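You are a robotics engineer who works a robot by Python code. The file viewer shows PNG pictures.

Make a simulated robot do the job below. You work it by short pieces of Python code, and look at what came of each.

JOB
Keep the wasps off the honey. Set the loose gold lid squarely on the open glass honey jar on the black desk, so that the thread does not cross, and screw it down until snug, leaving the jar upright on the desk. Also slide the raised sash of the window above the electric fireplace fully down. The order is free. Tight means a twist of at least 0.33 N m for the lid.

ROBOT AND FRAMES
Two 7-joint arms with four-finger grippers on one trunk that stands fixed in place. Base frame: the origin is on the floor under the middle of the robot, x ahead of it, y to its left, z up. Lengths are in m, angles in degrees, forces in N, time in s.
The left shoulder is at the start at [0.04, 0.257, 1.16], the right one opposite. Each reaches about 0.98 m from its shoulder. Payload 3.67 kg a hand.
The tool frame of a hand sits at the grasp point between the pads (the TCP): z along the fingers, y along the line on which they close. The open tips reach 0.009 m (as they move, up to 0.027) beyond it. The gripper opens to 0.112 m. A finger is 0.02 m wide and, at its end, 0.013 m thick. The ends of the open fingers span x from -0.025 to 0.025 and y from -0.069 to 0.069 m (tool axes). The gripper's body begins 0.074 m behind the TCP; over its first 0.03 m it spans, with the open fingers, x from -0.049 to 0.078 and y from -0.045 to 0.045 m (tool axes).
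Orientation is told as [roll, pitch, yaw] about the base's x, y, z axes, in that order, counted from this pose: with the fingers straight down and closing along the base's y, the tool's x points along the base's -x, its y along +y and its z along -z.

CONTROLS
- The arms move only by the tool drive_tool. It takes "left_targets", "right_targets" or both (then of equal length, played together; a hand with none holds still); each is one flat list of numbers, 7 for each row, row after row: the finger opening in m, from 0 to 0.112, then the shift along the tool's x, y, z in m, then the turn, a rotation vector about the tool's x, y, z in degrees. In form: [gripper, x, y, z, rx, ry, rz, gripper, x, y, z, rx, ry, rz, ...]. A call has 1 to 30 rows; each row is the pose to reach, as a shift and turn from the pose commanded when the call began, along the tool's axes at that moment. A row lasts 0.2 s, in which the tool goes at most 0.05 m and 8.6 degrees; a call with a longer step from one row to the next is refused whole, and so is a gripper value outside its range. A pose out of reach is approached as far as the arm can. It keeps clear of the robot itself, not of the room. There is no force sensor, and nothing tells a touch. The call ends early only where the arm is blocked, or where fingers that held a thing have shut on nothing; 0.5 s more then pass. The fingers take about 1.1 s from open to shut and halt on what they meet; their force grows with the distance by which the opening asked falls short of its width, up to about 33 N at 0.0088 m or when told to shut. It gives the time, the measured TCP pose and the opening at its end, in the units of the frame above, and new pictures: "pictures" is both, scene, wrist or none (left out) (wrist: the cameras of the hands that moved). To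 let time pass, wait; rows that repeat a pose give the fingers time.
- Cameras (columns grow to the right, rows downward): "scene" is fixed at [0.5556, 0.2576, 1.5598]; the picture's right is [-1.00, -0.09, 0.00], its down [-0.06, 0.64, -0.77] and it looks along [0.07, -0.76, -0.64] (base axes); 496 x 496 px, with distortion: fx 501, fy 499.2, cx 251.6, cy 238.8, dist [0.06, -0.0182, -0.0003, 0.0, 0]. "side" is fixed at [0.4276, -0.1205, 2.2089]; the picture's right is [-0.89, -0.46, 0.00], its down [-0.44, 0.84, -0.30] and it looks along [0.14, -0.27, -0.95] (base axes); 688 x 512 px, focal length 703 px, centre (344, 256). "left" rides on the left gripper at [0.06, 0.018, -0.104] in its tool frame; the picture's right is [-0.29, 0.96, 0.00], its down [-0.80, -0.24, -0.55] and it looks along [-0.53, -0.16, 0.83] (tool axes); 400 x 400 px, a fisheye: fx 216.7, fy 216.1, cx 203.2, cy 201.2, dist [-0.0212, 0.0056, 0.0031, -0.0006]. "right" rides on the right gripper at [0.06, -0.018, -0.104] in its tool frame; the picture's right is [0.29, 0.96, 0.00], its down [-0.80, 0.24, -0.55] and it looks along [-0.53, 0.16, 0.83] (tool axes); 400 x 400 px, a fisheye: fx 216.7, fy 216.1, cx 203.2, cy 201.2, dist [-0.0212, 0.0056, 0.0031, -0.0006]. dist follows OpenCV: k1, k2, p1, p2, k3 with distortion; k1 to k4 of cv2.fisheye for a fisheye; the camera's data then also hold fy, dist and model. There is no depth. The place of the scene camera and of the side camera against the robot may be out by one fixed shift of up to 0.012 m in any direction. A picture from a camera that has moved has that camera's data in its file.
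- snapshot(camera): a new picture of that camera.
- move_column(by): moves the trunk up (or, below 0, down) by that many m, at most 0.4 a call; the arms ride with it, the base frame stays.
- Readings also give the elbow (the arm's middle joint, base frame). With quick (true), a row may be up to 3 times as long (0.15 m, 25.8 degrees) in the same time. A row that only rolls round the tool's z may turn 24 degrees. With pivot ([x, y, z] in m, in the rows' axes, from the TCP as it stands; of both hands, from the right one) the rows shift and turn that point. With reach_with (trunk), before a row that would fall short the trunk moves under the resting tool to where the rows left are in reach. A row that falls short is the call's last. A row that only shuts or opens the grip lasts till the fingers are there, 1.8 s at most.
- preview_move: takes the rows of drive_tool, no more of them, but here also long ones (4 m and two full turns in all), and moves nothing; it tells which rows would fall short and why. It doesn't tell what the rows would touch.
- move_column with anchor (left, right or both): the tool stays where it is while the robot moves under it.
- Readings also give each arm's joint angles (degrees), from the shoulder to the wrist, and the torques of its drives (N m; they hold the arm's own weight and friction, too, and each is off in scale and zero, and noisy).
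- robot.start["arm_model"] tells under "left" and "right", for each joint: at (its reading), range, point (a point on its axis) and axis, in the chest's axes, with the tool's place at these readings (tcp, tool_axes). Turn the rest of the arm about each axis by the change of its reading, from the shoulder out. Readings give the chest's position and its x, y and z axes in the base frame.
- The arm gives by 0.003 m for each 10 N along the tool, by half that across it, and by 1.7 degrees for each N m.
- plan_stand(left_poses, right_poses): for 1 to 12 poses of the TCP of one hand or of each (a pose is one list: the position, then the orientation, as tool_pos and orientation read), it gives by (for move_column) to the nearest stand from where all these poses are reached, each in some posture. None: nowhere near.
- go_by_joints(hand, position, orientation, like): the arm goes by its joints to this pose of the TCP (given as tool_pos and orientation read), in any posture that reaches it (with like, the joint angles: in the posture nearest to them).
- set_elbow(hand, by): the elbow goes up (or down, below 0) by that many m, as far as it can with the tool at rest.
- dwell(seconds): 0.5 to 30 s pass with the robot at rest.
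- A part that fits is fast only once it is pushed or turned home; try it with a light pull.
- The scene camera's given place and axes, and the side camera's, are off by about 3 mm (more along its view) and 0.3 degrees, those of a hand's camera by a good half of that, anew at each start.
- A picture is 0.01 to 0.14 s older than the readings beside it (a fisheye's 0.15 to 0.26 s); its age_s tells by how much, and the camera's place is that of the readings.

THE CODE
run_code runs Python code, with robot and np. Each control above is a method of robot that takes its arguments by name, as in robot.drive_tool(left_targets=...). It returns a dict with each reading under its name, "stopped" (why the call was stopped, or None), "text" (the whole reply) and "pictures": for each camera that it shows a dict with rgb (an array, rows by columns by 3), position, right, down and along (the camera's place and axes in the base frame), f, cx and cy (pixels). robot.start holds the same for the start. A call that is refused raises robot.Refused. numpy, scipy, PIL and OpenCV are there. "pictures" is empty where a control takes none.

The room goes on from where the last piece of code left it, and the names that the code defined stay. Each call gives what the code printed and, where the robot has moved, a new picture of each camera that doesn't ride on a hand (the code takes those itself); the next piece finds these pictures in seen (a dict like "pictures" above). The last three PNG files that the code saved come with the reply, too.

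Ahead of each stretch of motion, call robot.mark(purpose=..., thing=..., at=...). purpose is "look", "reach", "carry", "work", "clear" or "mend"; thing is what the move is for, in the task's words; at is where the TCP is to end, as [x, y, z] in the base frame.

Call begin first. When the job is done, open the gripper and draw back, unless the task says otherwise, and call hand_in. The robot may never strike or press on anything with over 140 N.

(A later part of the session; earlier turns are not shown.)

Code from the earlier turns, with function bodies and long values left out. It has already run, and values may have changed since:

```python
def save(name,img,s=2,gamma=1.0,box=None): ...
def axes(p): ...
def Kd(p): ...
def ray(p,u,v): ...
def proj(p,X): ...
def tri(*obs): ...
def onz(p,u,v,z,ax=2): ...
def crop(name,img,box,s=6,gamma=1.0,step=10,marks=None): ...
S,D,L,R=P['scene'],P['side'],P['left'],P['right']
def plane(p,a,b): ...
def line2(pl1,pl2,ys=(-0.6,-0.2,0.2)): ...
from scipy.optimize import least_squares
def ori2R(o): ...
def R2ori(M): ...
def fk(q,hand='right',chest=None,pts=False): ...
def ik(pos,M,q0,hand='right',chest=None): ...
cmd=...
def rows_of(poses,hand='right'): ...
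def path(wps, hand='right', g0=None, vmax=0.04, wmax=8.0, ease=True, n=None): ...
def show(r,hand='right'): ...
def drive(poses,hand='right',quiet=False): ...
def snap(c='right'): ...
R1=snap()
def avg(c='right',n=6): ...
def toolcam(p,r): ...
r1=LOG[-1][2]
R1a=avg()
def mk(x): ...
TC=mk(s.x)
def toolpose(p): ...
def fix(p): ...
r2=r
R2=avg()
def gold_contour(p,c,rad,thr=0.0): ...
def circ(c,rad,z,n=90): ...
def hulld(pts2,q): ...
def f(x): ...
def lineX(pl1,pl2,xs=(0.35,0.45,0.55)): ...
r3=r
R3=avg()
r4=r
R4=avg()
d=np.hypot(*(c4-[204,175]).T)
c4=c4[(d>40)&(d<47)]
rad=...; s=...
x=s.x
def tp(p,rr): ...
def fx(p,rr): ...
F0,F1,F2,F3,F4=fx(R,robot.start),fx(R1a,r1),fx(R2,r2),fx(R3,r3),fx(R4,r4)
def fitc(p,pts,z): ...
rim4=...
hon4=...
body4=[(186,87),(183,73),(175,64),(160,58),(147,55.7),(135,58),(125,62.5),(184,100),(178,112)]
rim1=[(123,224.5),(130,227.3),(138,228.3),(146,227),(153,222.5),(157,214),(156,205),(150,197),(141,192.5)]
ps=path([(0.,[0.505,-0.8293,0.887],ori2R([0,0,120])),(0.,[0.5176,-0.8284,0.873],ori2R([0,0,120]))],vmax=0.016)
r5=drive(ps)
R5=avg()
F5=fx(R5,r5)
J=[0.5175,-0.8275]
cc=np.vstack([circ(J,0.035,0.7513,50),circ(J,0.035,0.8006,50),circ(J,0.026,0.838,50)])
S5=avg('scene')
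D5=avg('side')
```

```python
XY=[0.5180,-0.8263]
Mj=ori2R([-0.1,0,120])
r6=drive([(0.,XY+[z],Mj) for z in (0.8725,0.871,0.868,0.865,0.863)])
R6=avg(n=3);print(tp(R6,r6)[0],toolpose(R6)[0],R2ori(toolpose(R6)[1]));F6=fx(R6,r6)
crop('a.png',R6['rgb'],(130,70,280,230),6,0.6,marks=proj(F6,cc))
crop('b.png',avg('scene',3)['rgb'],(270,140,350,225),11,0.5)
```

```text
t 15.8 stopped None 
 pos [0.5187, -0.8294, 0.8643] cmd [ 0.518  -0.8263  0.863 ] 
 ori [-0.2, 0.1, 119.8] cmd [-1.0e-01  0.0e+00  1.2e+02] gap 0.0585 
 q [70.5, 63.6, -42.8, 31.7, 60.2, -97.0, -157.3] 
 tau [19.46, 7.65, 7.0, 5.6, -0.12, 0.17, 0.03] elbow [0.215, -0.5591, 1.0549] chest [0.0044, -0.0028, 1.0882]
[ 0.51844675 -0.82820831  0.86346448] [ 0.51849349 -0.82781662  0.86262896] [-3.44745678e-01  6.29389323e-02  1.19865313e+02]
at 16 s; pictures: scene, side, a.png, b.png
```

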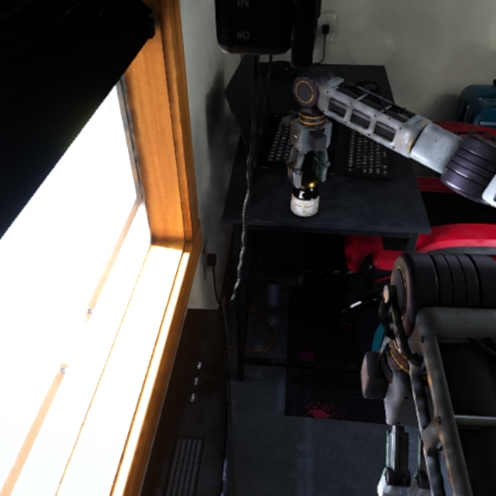

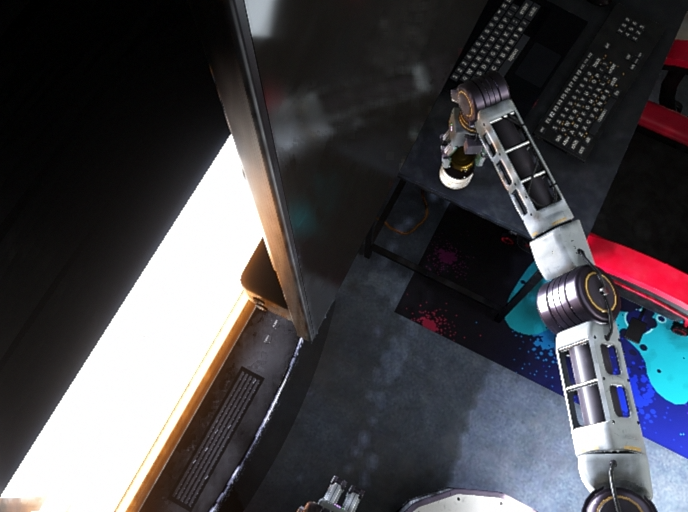

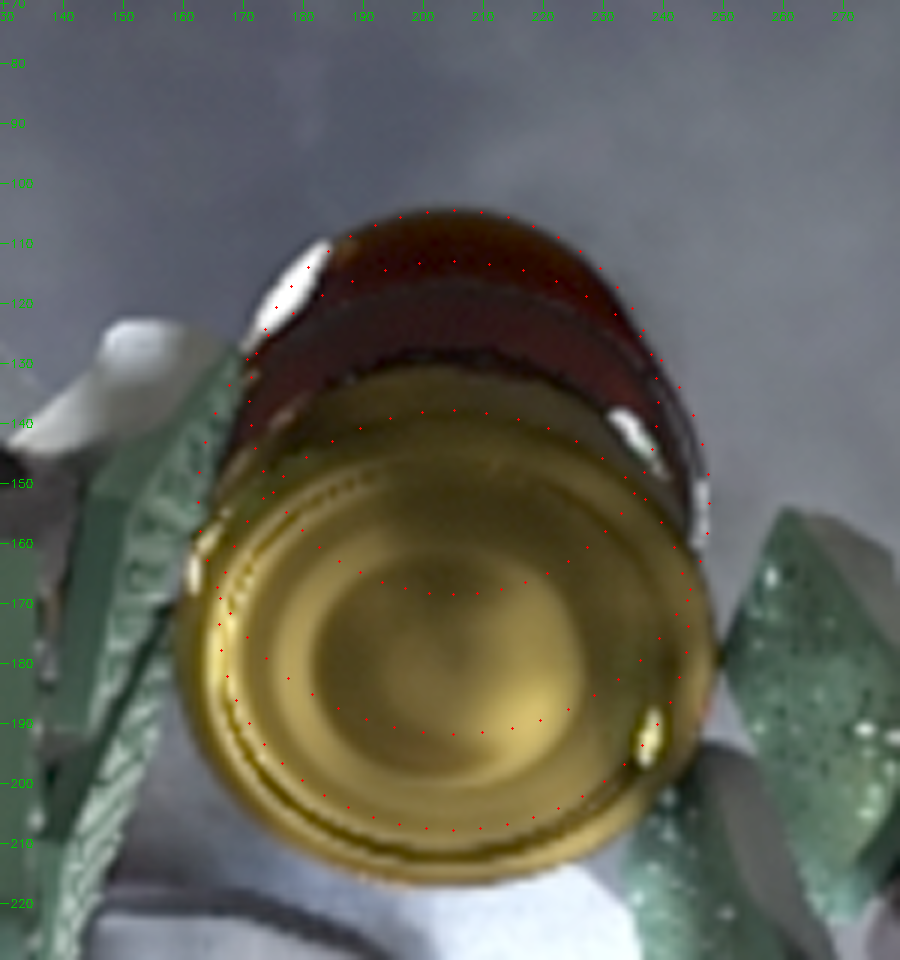

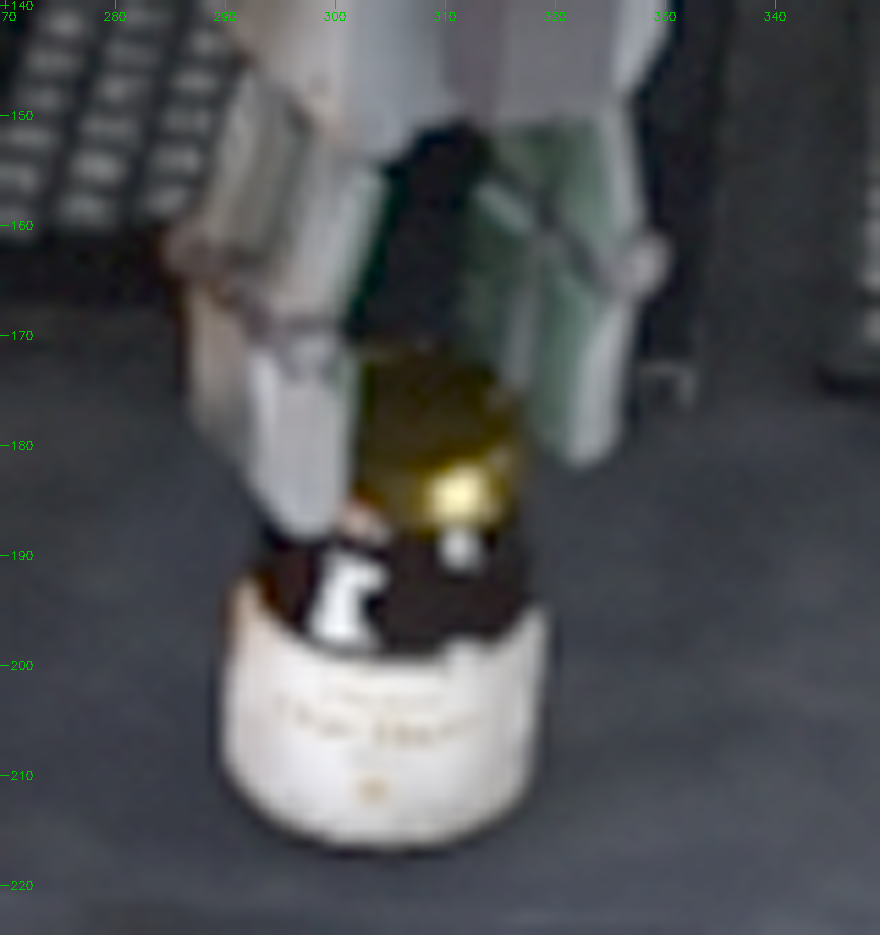

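```python
def jac(r,hand='right'):
    p,M,o=fk(np.array(r[hand+'_joint angles']),hand,r['chest position'],True)
    return np.array([np.r_[np.cross(a,p-c),a] for c,a in o])
def wrench(r,ref,hand='right'):
    d=np.array(r[hand+'_joint torques'])-ref[hand+'_joint torques'];Jt=jac(r,hand);w=1/np.array([.6,.6,.4,.4,.1,.1,.05])
    F=np.linalg.lstsq(Jt[:,[0,1,2,5]]*w[:,None],d*w,rcond=None)[0];return F.round(2)
XY=[0.5177,-0.8265];Mj=ori2R([0,0,120])
r7=drive([(0.,XY+[z],Mj) for z in (0.861,0.859,0.857)])
print('F',wrench(r7,r6));print(jac(r7)[:,2].round(3))
R7=avg(n=3);print(tp(R7,r7)[0],toolpose(R7)[0],R2ori(toolpose(R7)[1]));F7=fx(R7,r7)
crop('a.png',R7['rgb'],(130,70,280,230),6,0.6,marks=proj(F7,cc))
crop('b.png',avg('scene',3)['rgb'],(270,140,350,225),11,0.5)
```

```text
t 16.6 stopped None 
 pos [0.5176, -0.8311, 0.8571] cmd [ 0.5177 -0.8265  0.857 ] 
 ori [-0.1, 0.1, 119.8] cmd [  0.   0. 120.] gap 0.058 
 q [70.0, 63.4, -42.7, 31.4, 60.3, -96.6, -157.4] 
 tau [18.55, 7.93, 6.9, 4.7, 0.17, -0.15, -0.02] elbow [0.2147, -0.5612, 1.0518] chest [0.0043, -0.0028, 1.0883]
F [-0.84  1.47 -1.54  0.04]
[0.474 0.195 0.184 0.201 0.    0.001 0.   ]
[ 0.51778508 -0.82918949  0.8576697 ] [ 0.51827015 -0.82807898  0.85823941] [-2.14488473e-01 -5.06641705e-03  1.19803599e+02]
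at 17 s; pictures: scene, side, a.png, b.png
```

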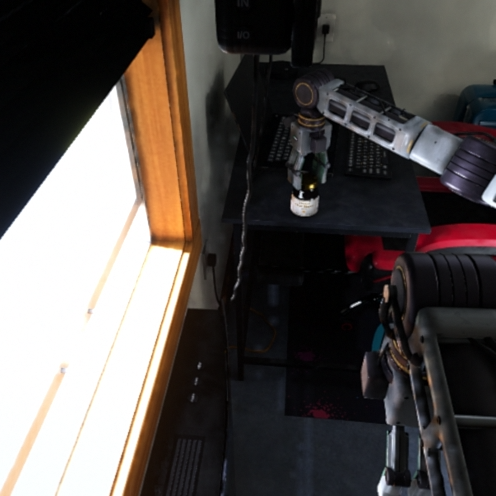

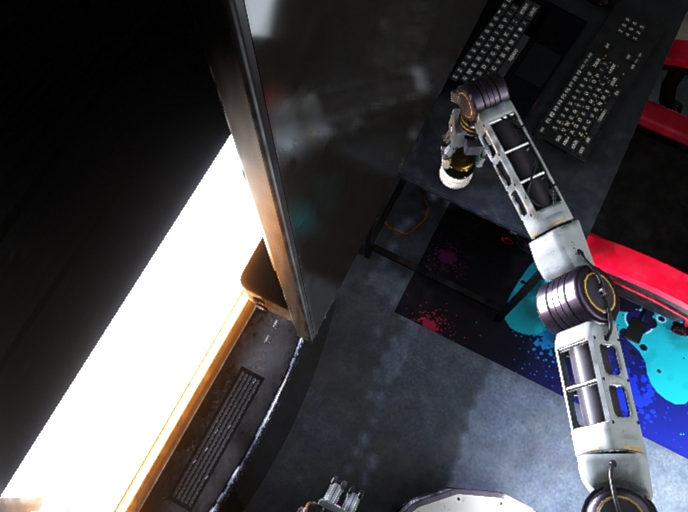

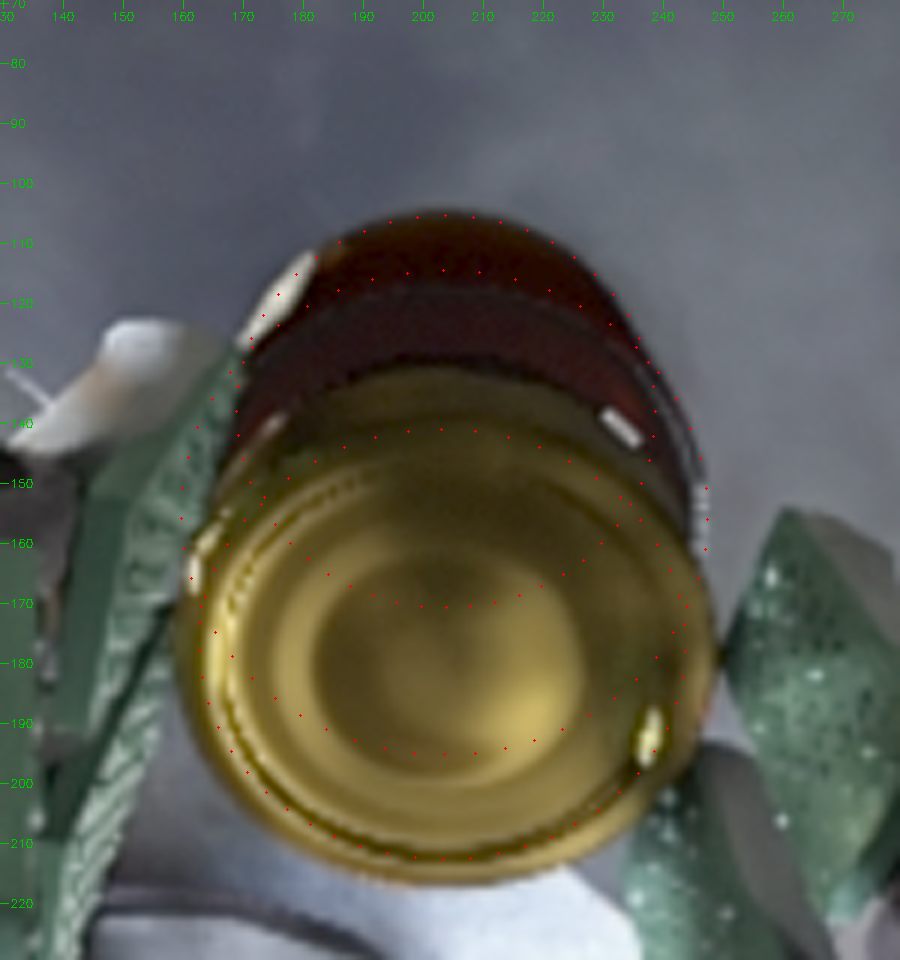

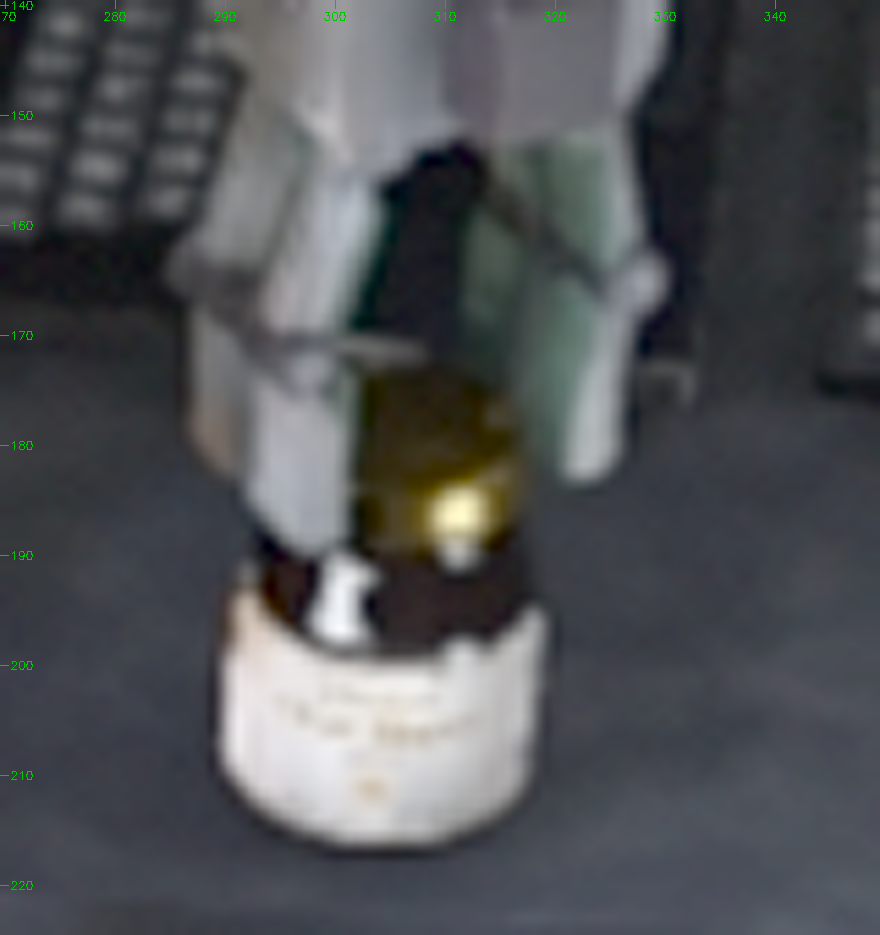

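```python
r8=drive([(0.,XY+[z],Mj) for z in (0.8555,0.854)])
print('F',wrench(r8,r6))
R8=avg(n=3);print(tp(R8,r8)[0],toolpose(R8)[0],R2ori(toolpose(R8)[1]));F8=fx(R8,r8)
crop('a.png',R8['rgb'],(130,70,280,230),6,0.6,marks=proj(F8,cc))
S8=avg('scene',4);D8=avg('side',4)
crop('b.png',S8['rgb'],(270,140,350,225),11,0.5)
print(robot.snapshot(camera='scene').keys())
```

```text
t 17.3 stopped None 
 pos [0.5174, -0.831, 0.8571] cmd [ 0.5177 -0.8265  0.854 ] 
 ori [-0.1, 0.2, 119.8] cmd [  0.   0. 120.] gap 0.058 
 q [70.1, 63.3, -42.7, 31.1, 60.2, -96.4, -157.5] 
 tau [14.7, 6.58, 5.94, 3.91, 0.2, -0.57, 0.01] elbow [0.2139, -0.5606, 1.0501] chest [0.0036, -0.0024, 1.0904]
F [-2.02  2.89 -7.62  0.01]
[ 0.51823956 -0.82914948  0.85732346] [ 0.51937911 -0.82809897  0.85754693] [-1.01619078e-01  1.16393463e-01  1.19832841e+02]
dict_keys(['stopped', 'text', 'taken', 'pictures'])
at 17 s; pictures: scene, side, a.png, b.png
```

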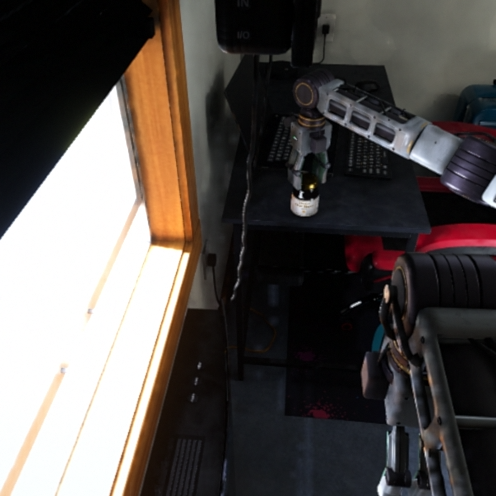

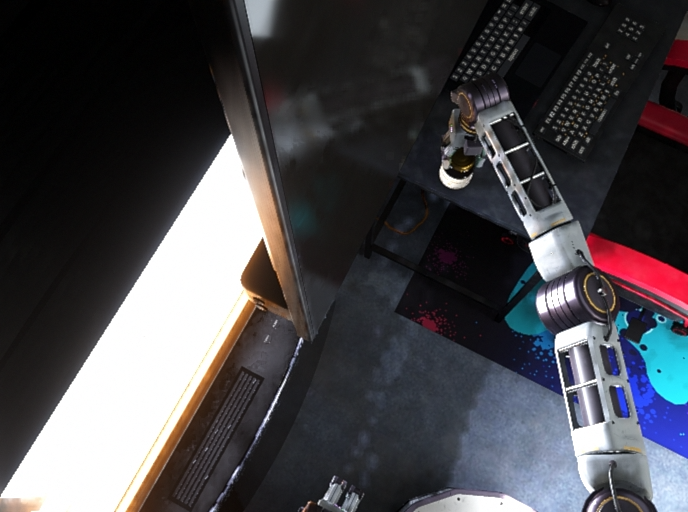

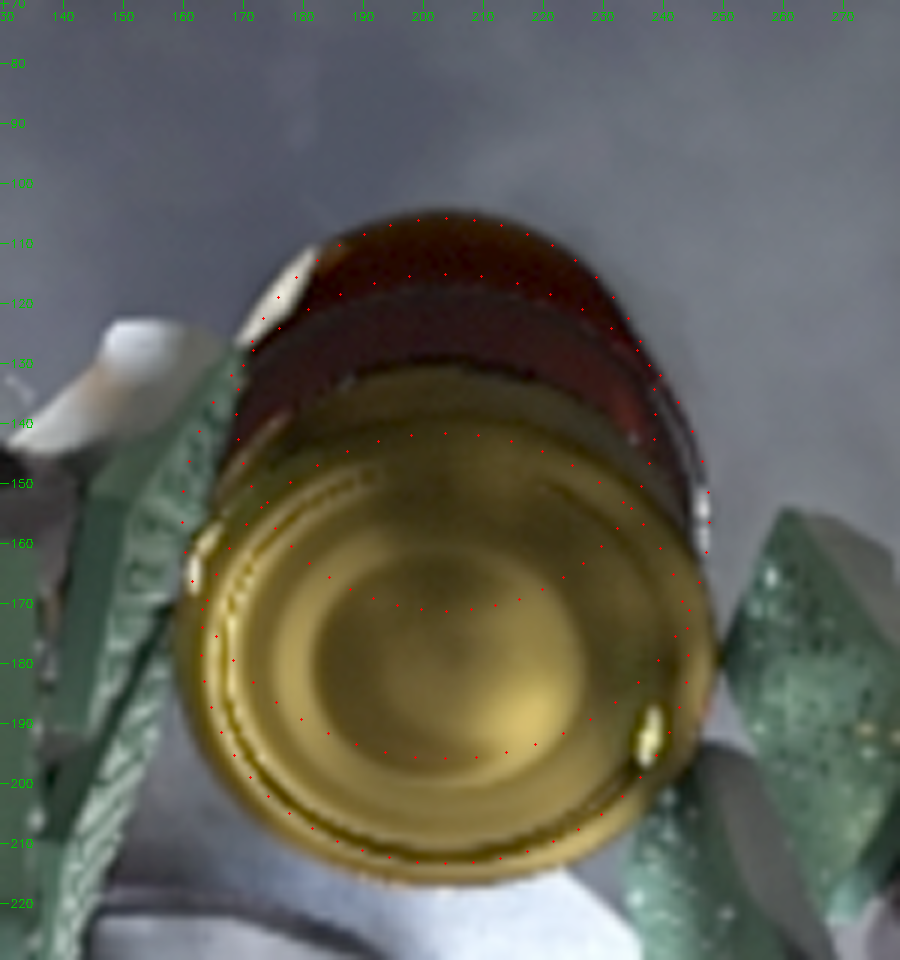

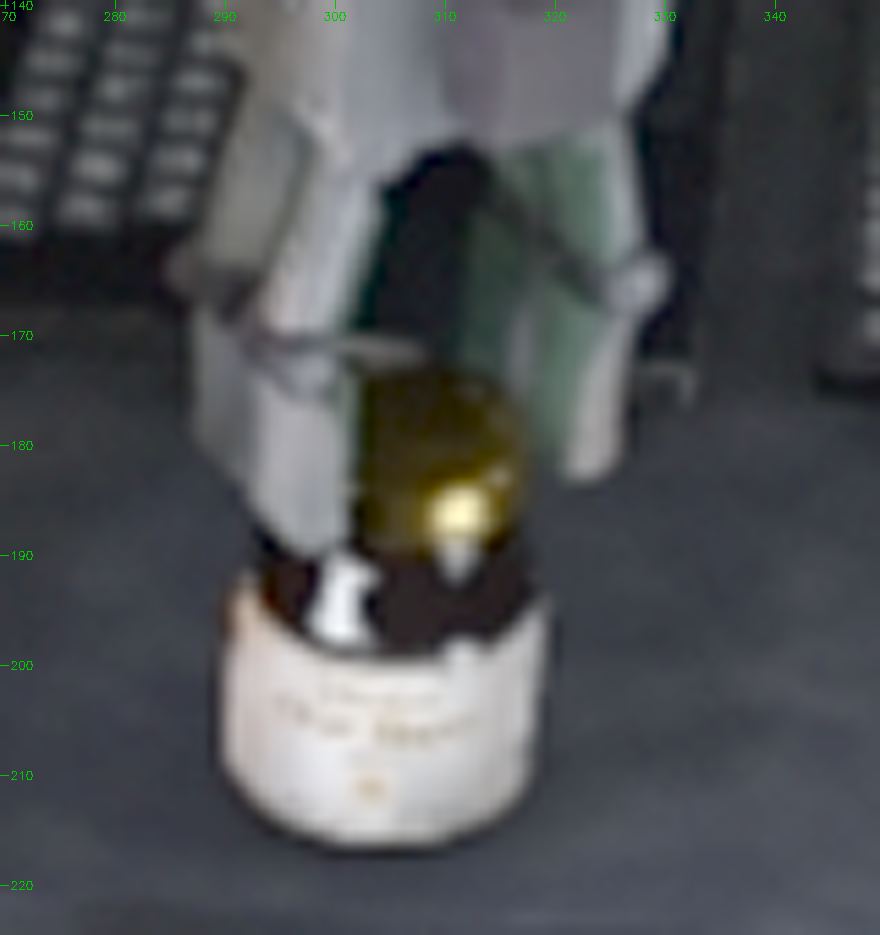

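```python
robot.mark(purpose='work',thing='gold lid',at=[0.518,-0.829,0.854])
YAW=120.;Z=0.854
def turn(d,dz,step=8.3):
    global YAW,Z
    n=int(np.ceil(abs(d)/step))
    r=drive([(0.,XY+[Z+dz*(i+1)/n],ori2R([0,0,YAW-d*(i+1)/n])) for i in range(n)],quiet=True);YAW-=d;Z+=dz
    print('yaw',round(YAW,1),r['right_orientation'],'Z',round(Z,4),r['right_tool_pos'],'gap',r['right_finger_gap'],'q7',r['right_joint angles'][6],'tau',r['right_joint torques'],'F',wrench(r,r6),r['stopped'])
    return r
def look():
    Rn=avg(n=2);Sn=avg('scene',4);Dn=avg('side',4)
    crop('a.png',Rn['rgb'],(130,70,280,230),6,0.6)
    a=np.hstack([S8['rgb'][150:225,275:340],Sn['rgb'][150:225,275:340]]);b=np.hstack([D8['rgb'][125:200,425:490],Dn['rgb'][125:200,425:490]])
    save('b.png',np.vstack([a,b]),8,0.7);return Rn,Sn,Dn
for k in range(2):
    r=turn(58,-0.0005)
    if r['stopped'] or r['right_joint torques'][6]>0.25: break
_=look()
```

```text
yaw 62.0 [0.2, 0.2, 61.8] Z 0.8535 [0.5172, -0.8286, 0.8569] gap 0.058 q7 -100.1 tau [16.38, 5.47, 5.82, 4.18, 0.17, 0.57, 0.07] F [ 2.07 -0.23 -7.74 -0.04] None
yaw 4.0 [-0.3, -0.4, 4.1] Z 0.853 [0.5186, -0.8283, 0.8572] gap 0.058 q7 -42.2 tau [15.17, 8.01, 5.29, 3.52, 0.06, -0.96, 0.08] F [-3.93  3.35 -6.28 -0.05] None
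at 21 s; pictures: scene, side, a.png, b.png
```

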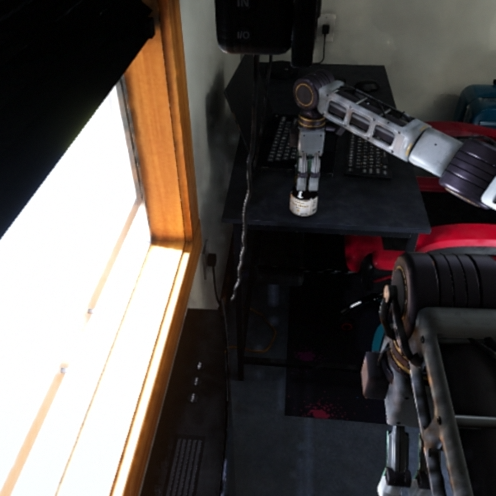

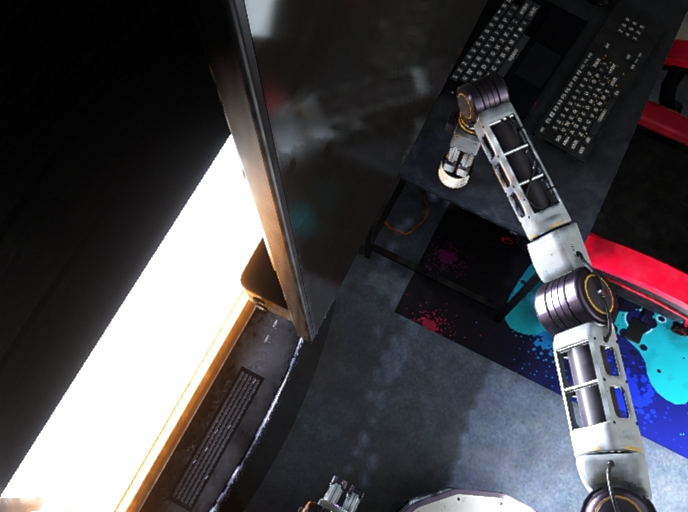

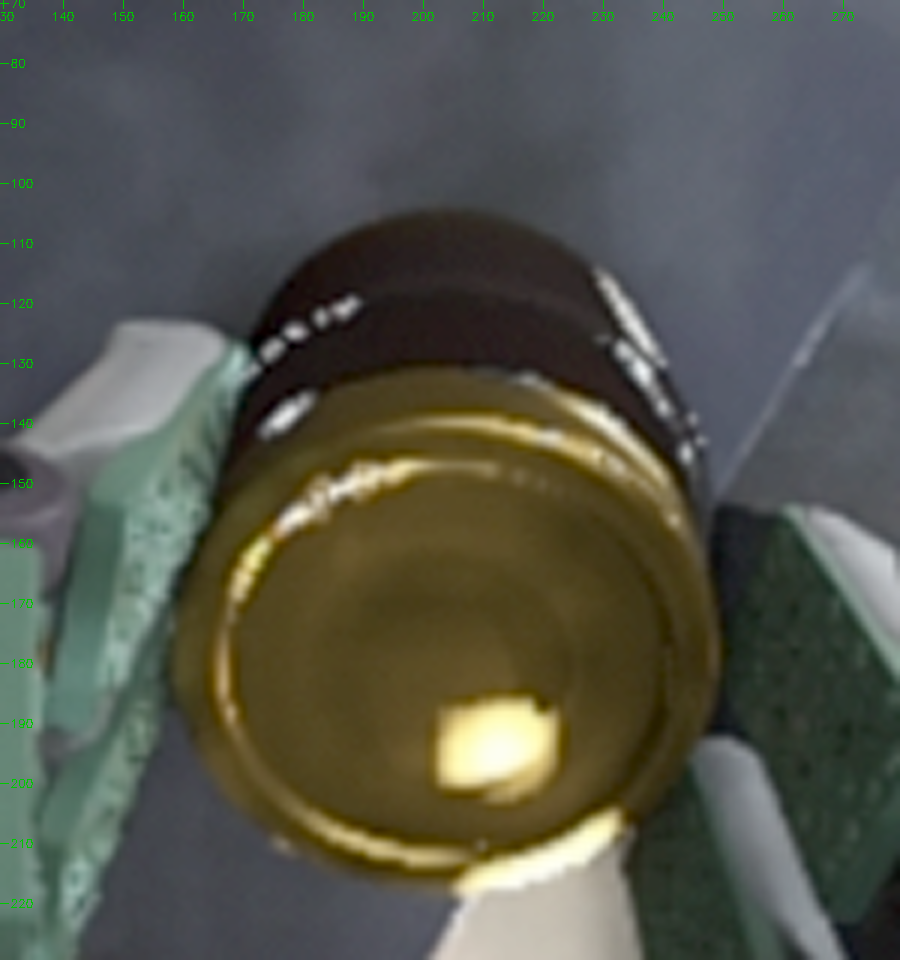

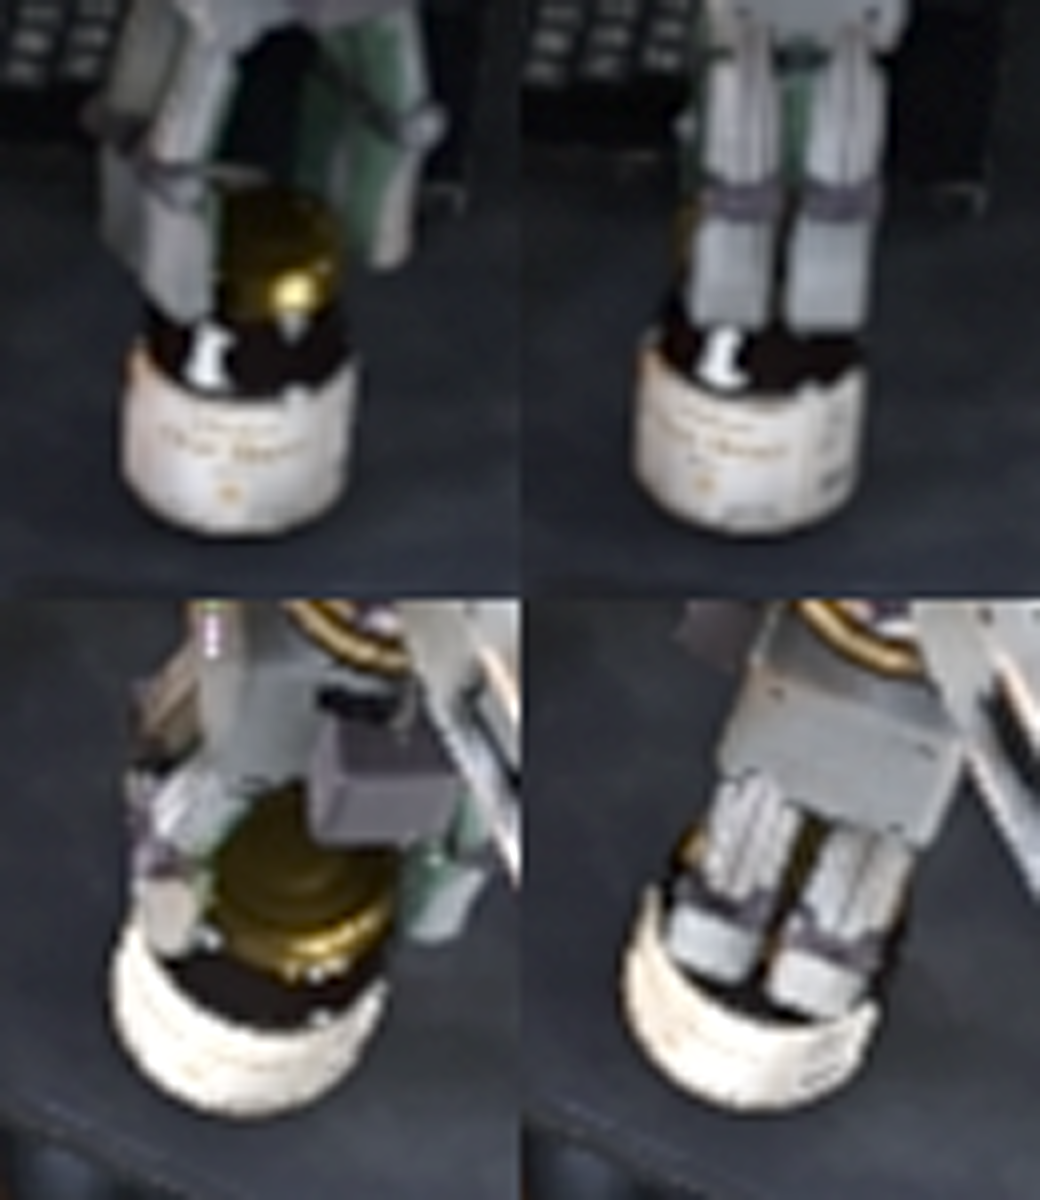

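```python
R9,S9,D9=_
r=drive([(0.,XY+[z],ori2R([0,0,YAW])) for z in (0.8505,0.848,0.846)]);Z=0.846
print('F',wrench(r,r6))
r=turn(50,-0.0005)
R10,S10,D10=look()
save('c.png',np.vstack([np.hstack([p['rgb'][175:225,280:330] for p in (S8,S9,S10)]),np.hstack([p['rgb'][150:200,430:480] for p in (D8,D9,D10)])]),8,1.3)
```

```text
t 21.6 stopped None 
 pos [0.5186, -0.8284, 0.8569] cmd [ 0.5177 -0.8265  0.846 ] 
 ori [-0.2, -0.7, 4.2] cmd [0. 0. 4.] gap 0.058 
 q [68.1, 62.0, -36.2, 30.5, 55.7, -96.7, -42.7] 
 tau [9.14, 4.33, 2.21, 0.28, -0.01, -0.7, 0.01] elbow [0.2186, -0.5592, 1.0464] chest [0.0041, -0.0003, 1.0899]
F [-2.810e+00  2.480e+00 -2.099e+01  2.000e-02]
yaw -46.0 [0.3, -0.7, -46.2] Z 0.8455 [0.5185, -0.8273, 0.8558] gap 0.058 q7 7.2 tau [9.75, 7.5, 2.7, 1.18, -0.61, -0.29, 0.02] F [ -3.21  -0.85 -16.94   0.02] None
at 23 s; pictures: scene, side, a.png, b.png, c.png
```

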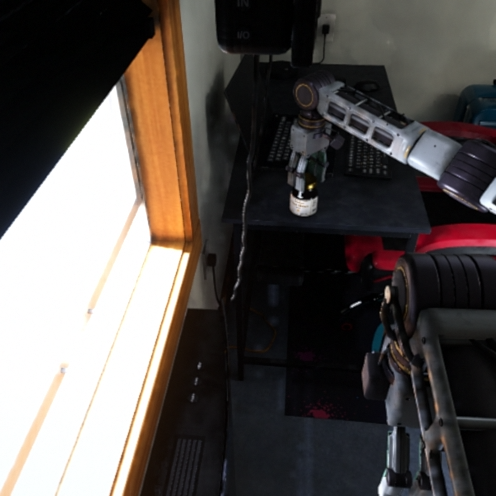

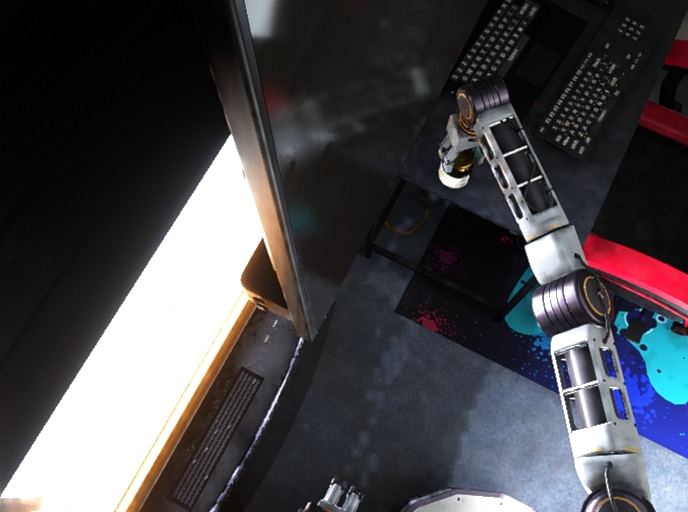

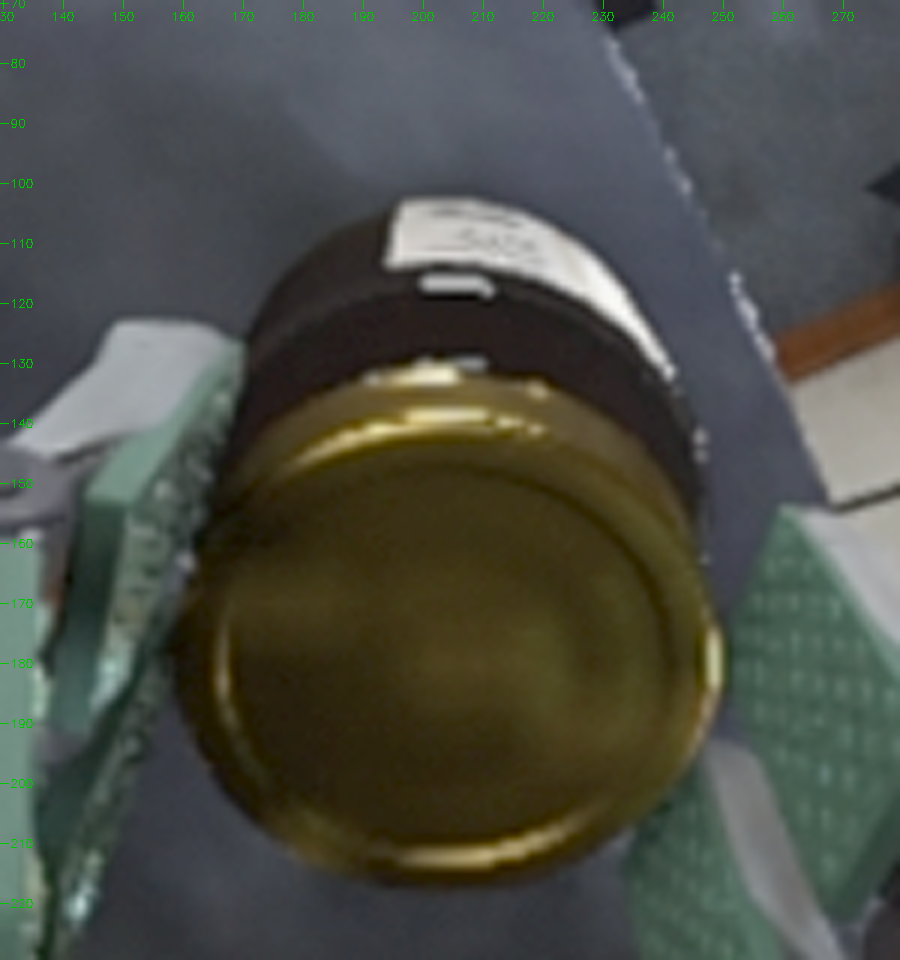

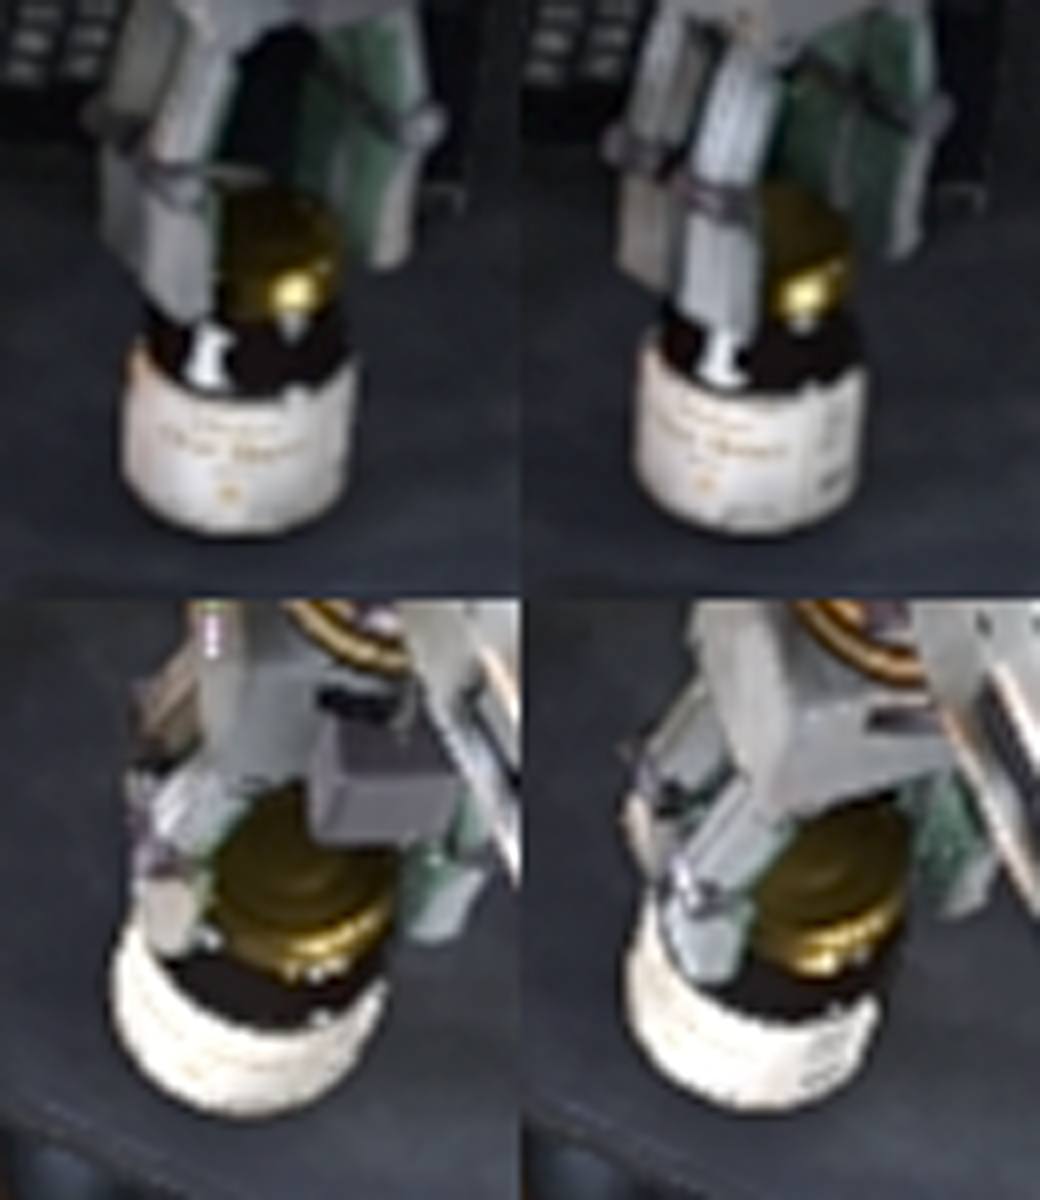

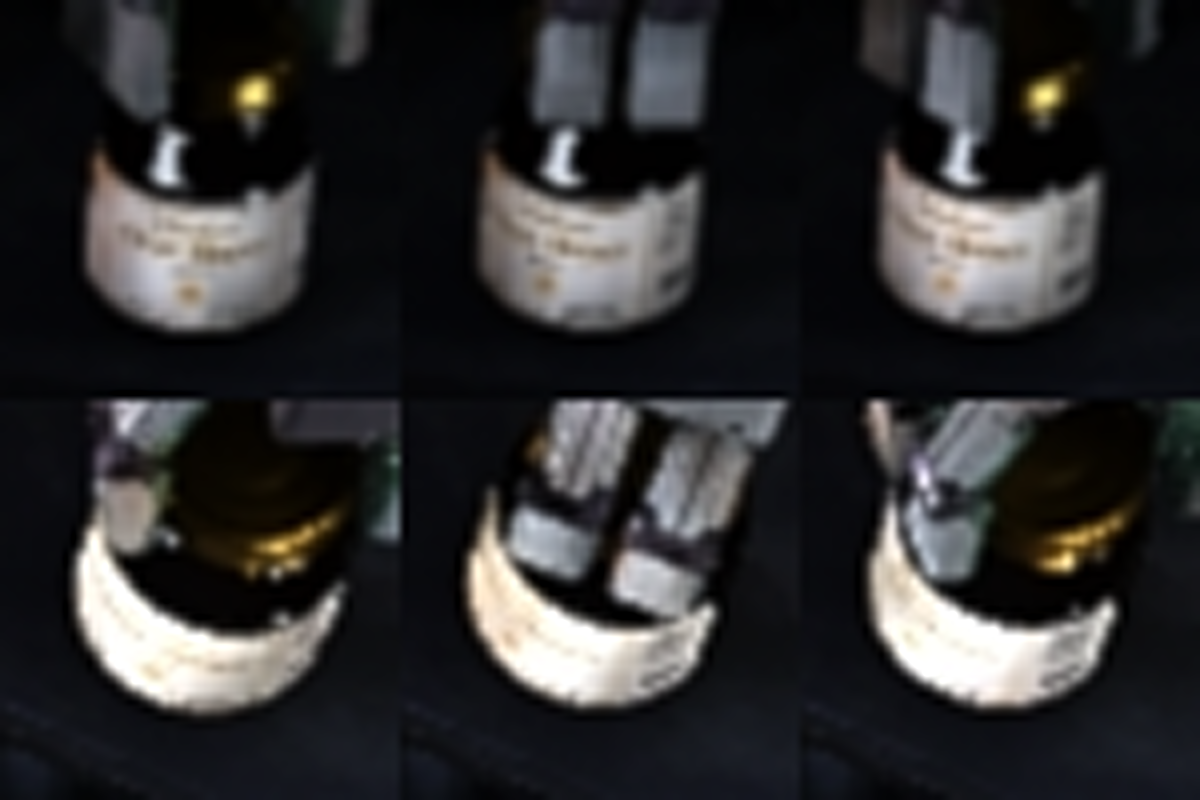

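```python
XY=[0.5187,-0.8267]
for d,dz in ((66,-0.004),(33,-0.001),(16.5,-0.0003),(16.5,-0.0003)):
    r=turn(d,dz)
    if r['stopped'] or r['right_joint torques'][6]>0.17: break
R11,S11,D11=look()
save('c.png',np.vstack([np.hstack([p['rgb'][175:225,280:330] for p in (S8,S10,S11)]),np.hstack([p['rgb'][150:200,430:480] for p in (D8,D10,D11)])]),8,1.3)
```

```text
yaw -112.0 [0.7, 0.1, -111.7] Z 0.8415 [0.5216, -0.8283, 0.8545] gap 0.058 q7 72.0 tau [7.3, 5.99, 1.83, -1.19, -0.66, -1.0, 0.13] F [ -5.58   1.25 -22.13  -0.09] None
yaw -145.0 [0.8, 0.3, -144.8] Z 0.8405 [0.5223, -0.8289, 0.8554] gap 0.058 q7 104.7 tau [5.81, 5.82, 1.37, -2.24, -0.46, -1.48, 0.12] F [ -6.91   2.98 -24.06  -0.08] None
yaw -161.5 [0.8, 0.2, -161.5] Z 0.8402 [0.5192, -0.8297, 0.8507] gap 0.0585 q7 121.3 tau [9.59, 4.57, 3.04, 0.95, 0.18, -1.18, 0.17] F [ -3.92   4.55 -16.78  -0.13] None
yaw -178.0 [0.0, 0.4, -177.8] Z 0.8399 [0.5176, -0.8283, 0.8489] gap 0.0585 q7 137.1 tau [12.07, 5.21, 3.05, 2.2, 0.14, 0.67, 0.2] F [  2.1   -0.95 -15.34  -0.16] None
at 28 s; pictures: scene, side, a.png, b.png, c.png
```

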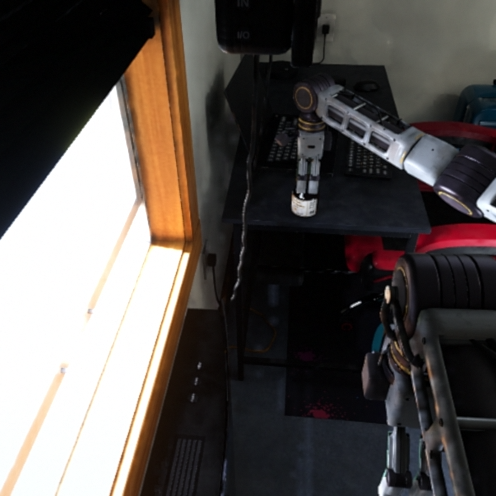

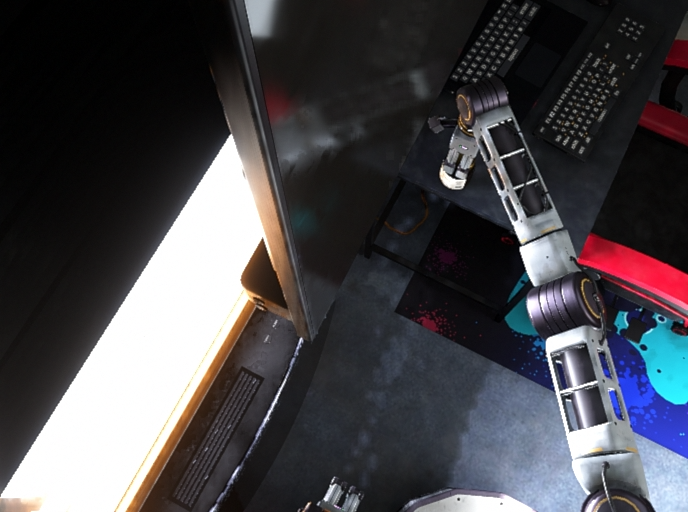

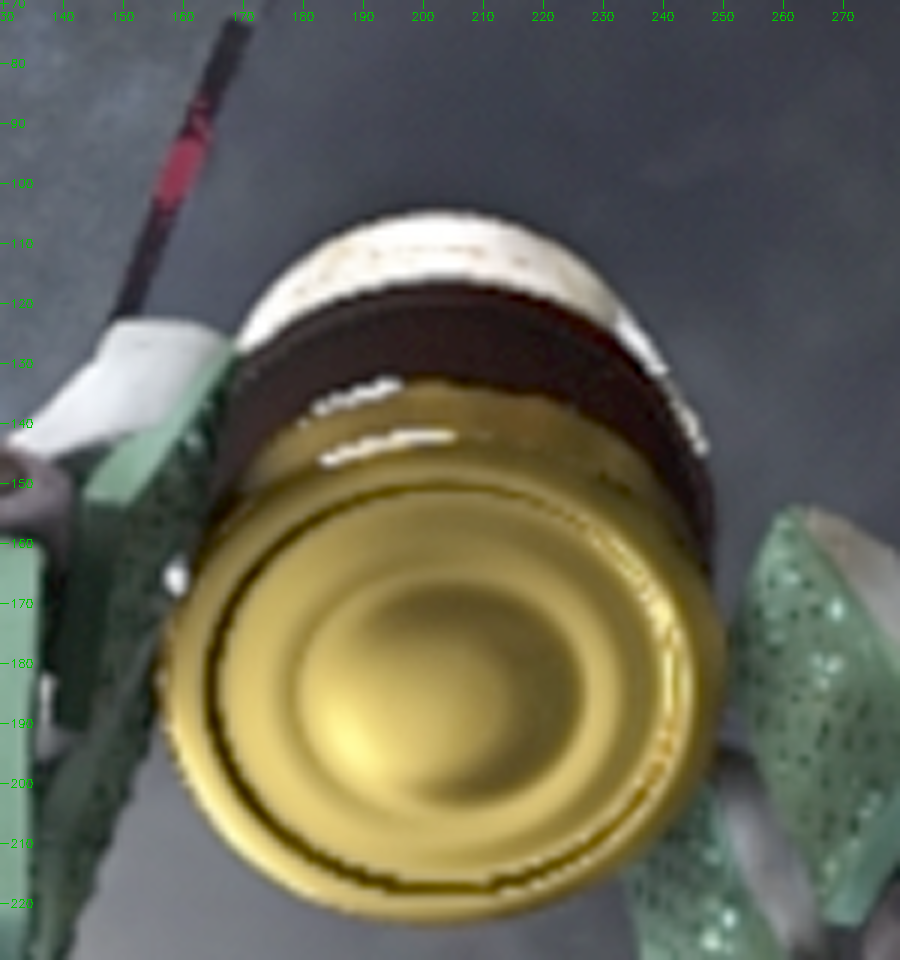

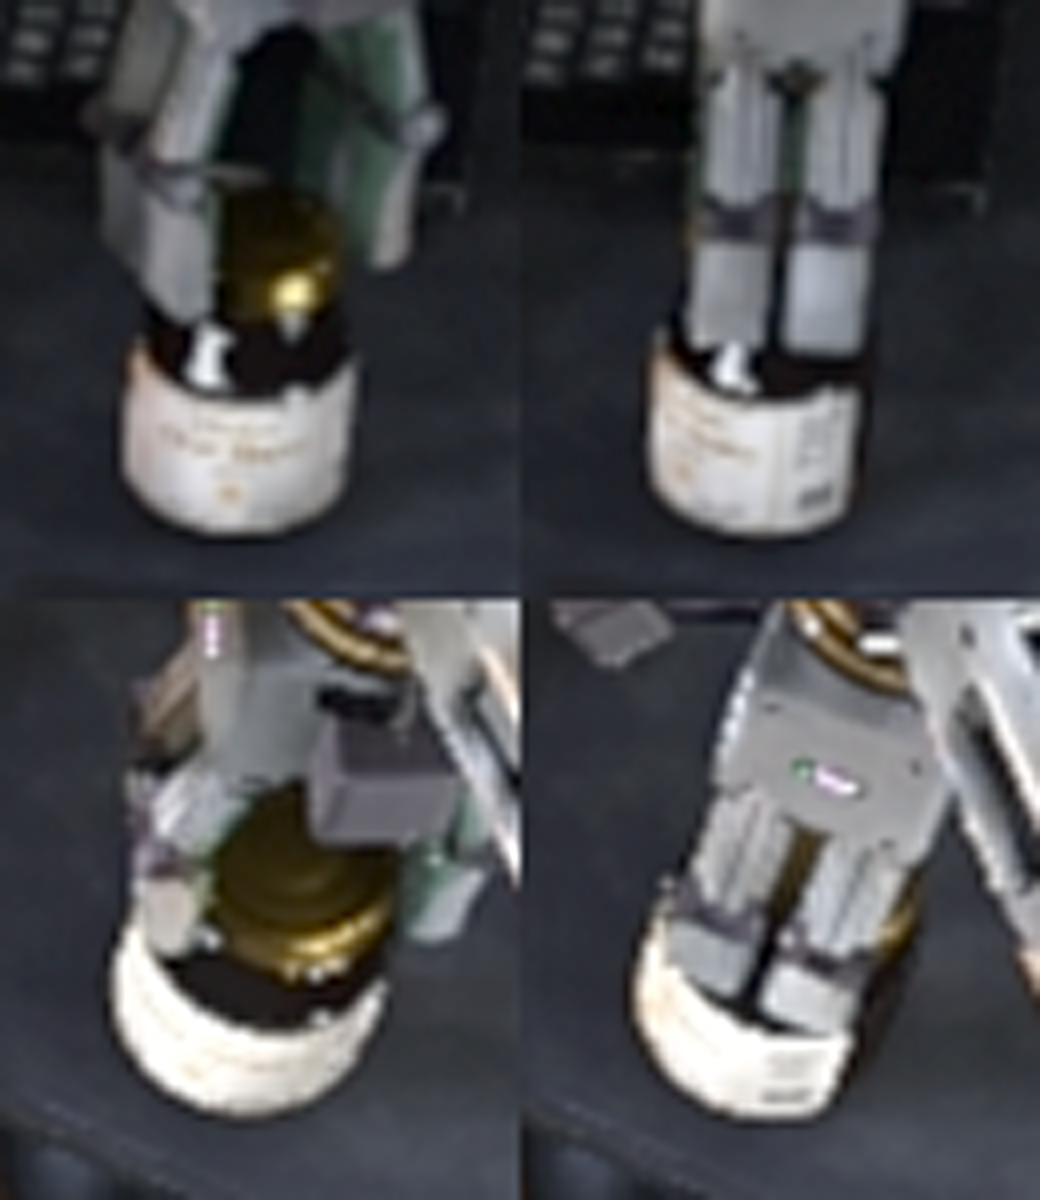

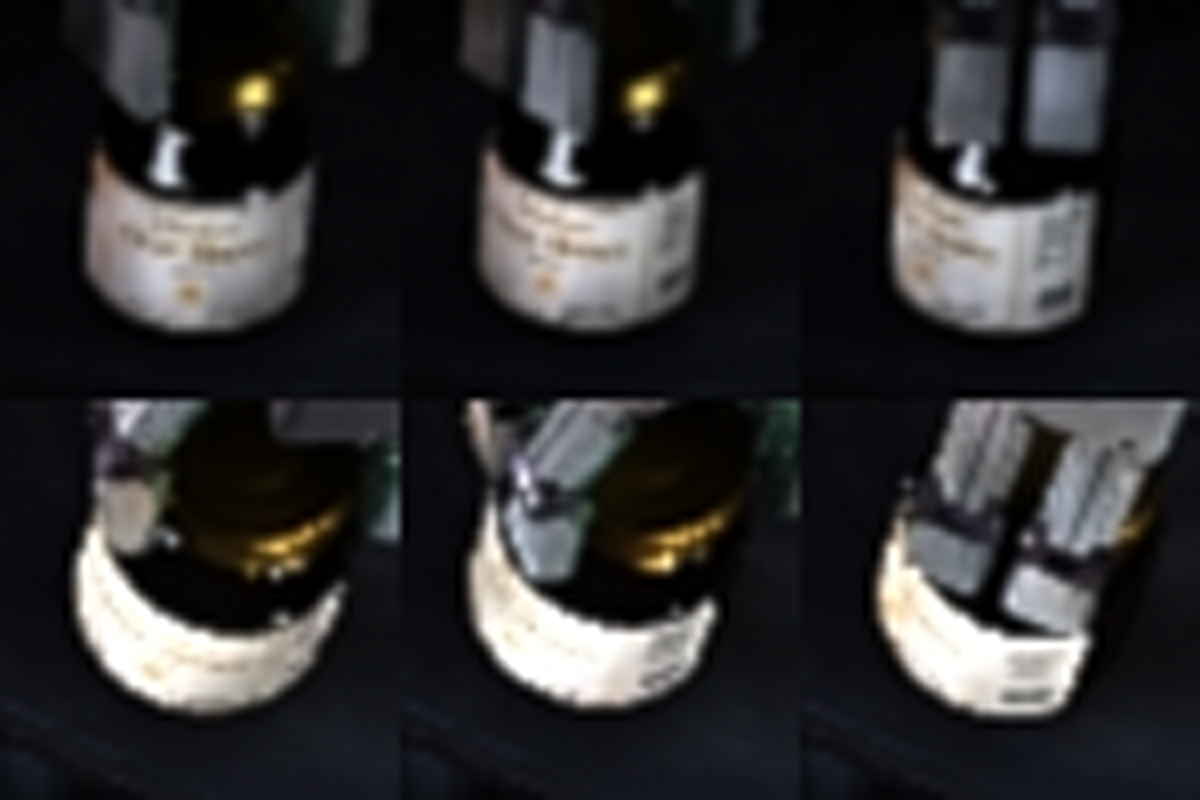

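```python
robot.mark(purpose='carry',thing='honey jar',at=[0.42,-0.52,0.90])
r12=drive([(0.,XY+[z],ori2R([0,0,YAW])) for z in (0.844,0.848,0.852,0.857,0.861)])
print('F',wrench(r12,r5))
R12,S12,D12=look()
save('c.png',np.vstack([np.hstack([p['rgb'][175:225,280:330] for p in (S8,S11,S12)]),np.hstack([p['rgb'][150:200,430:480] for p in (D8,D11,D12)])]),8,1.3)
print(r12['left_tool_pos'],r12['left_orientation'],r12['left_joint angles'])
```

```text
t 30.2 stopped None 
 pos [0.5189, -0.828, 0.862] cmd [ 0.5187 -0.8267  0.861 ] 
 ori [-0.1, 0.0, -178.1] cmd [   0.    0. -178.] gap 0.0585 
 q [64.6, 59.4, -21.5, 32.1, 43.5, -100.6, 138.2] 
 tau [22.58, 10.76, 6.6, 8.71, -0.05, 0.03, -0.01] elbow [0.2251, -0.552, 1.0359] chest [0.0047, -0.0041, 1.0903]
F [-0.3   0.05  8.58  0.  ]
[0.4265, -0.0498, 1.0196] [0.1, 0.1, -0.1] [102.2, 19.6, -80.7, 104.9, 104.6, -99.6, 87.4]
at 30 s; pictures: scene, side, a.png, b.png, c.png
```

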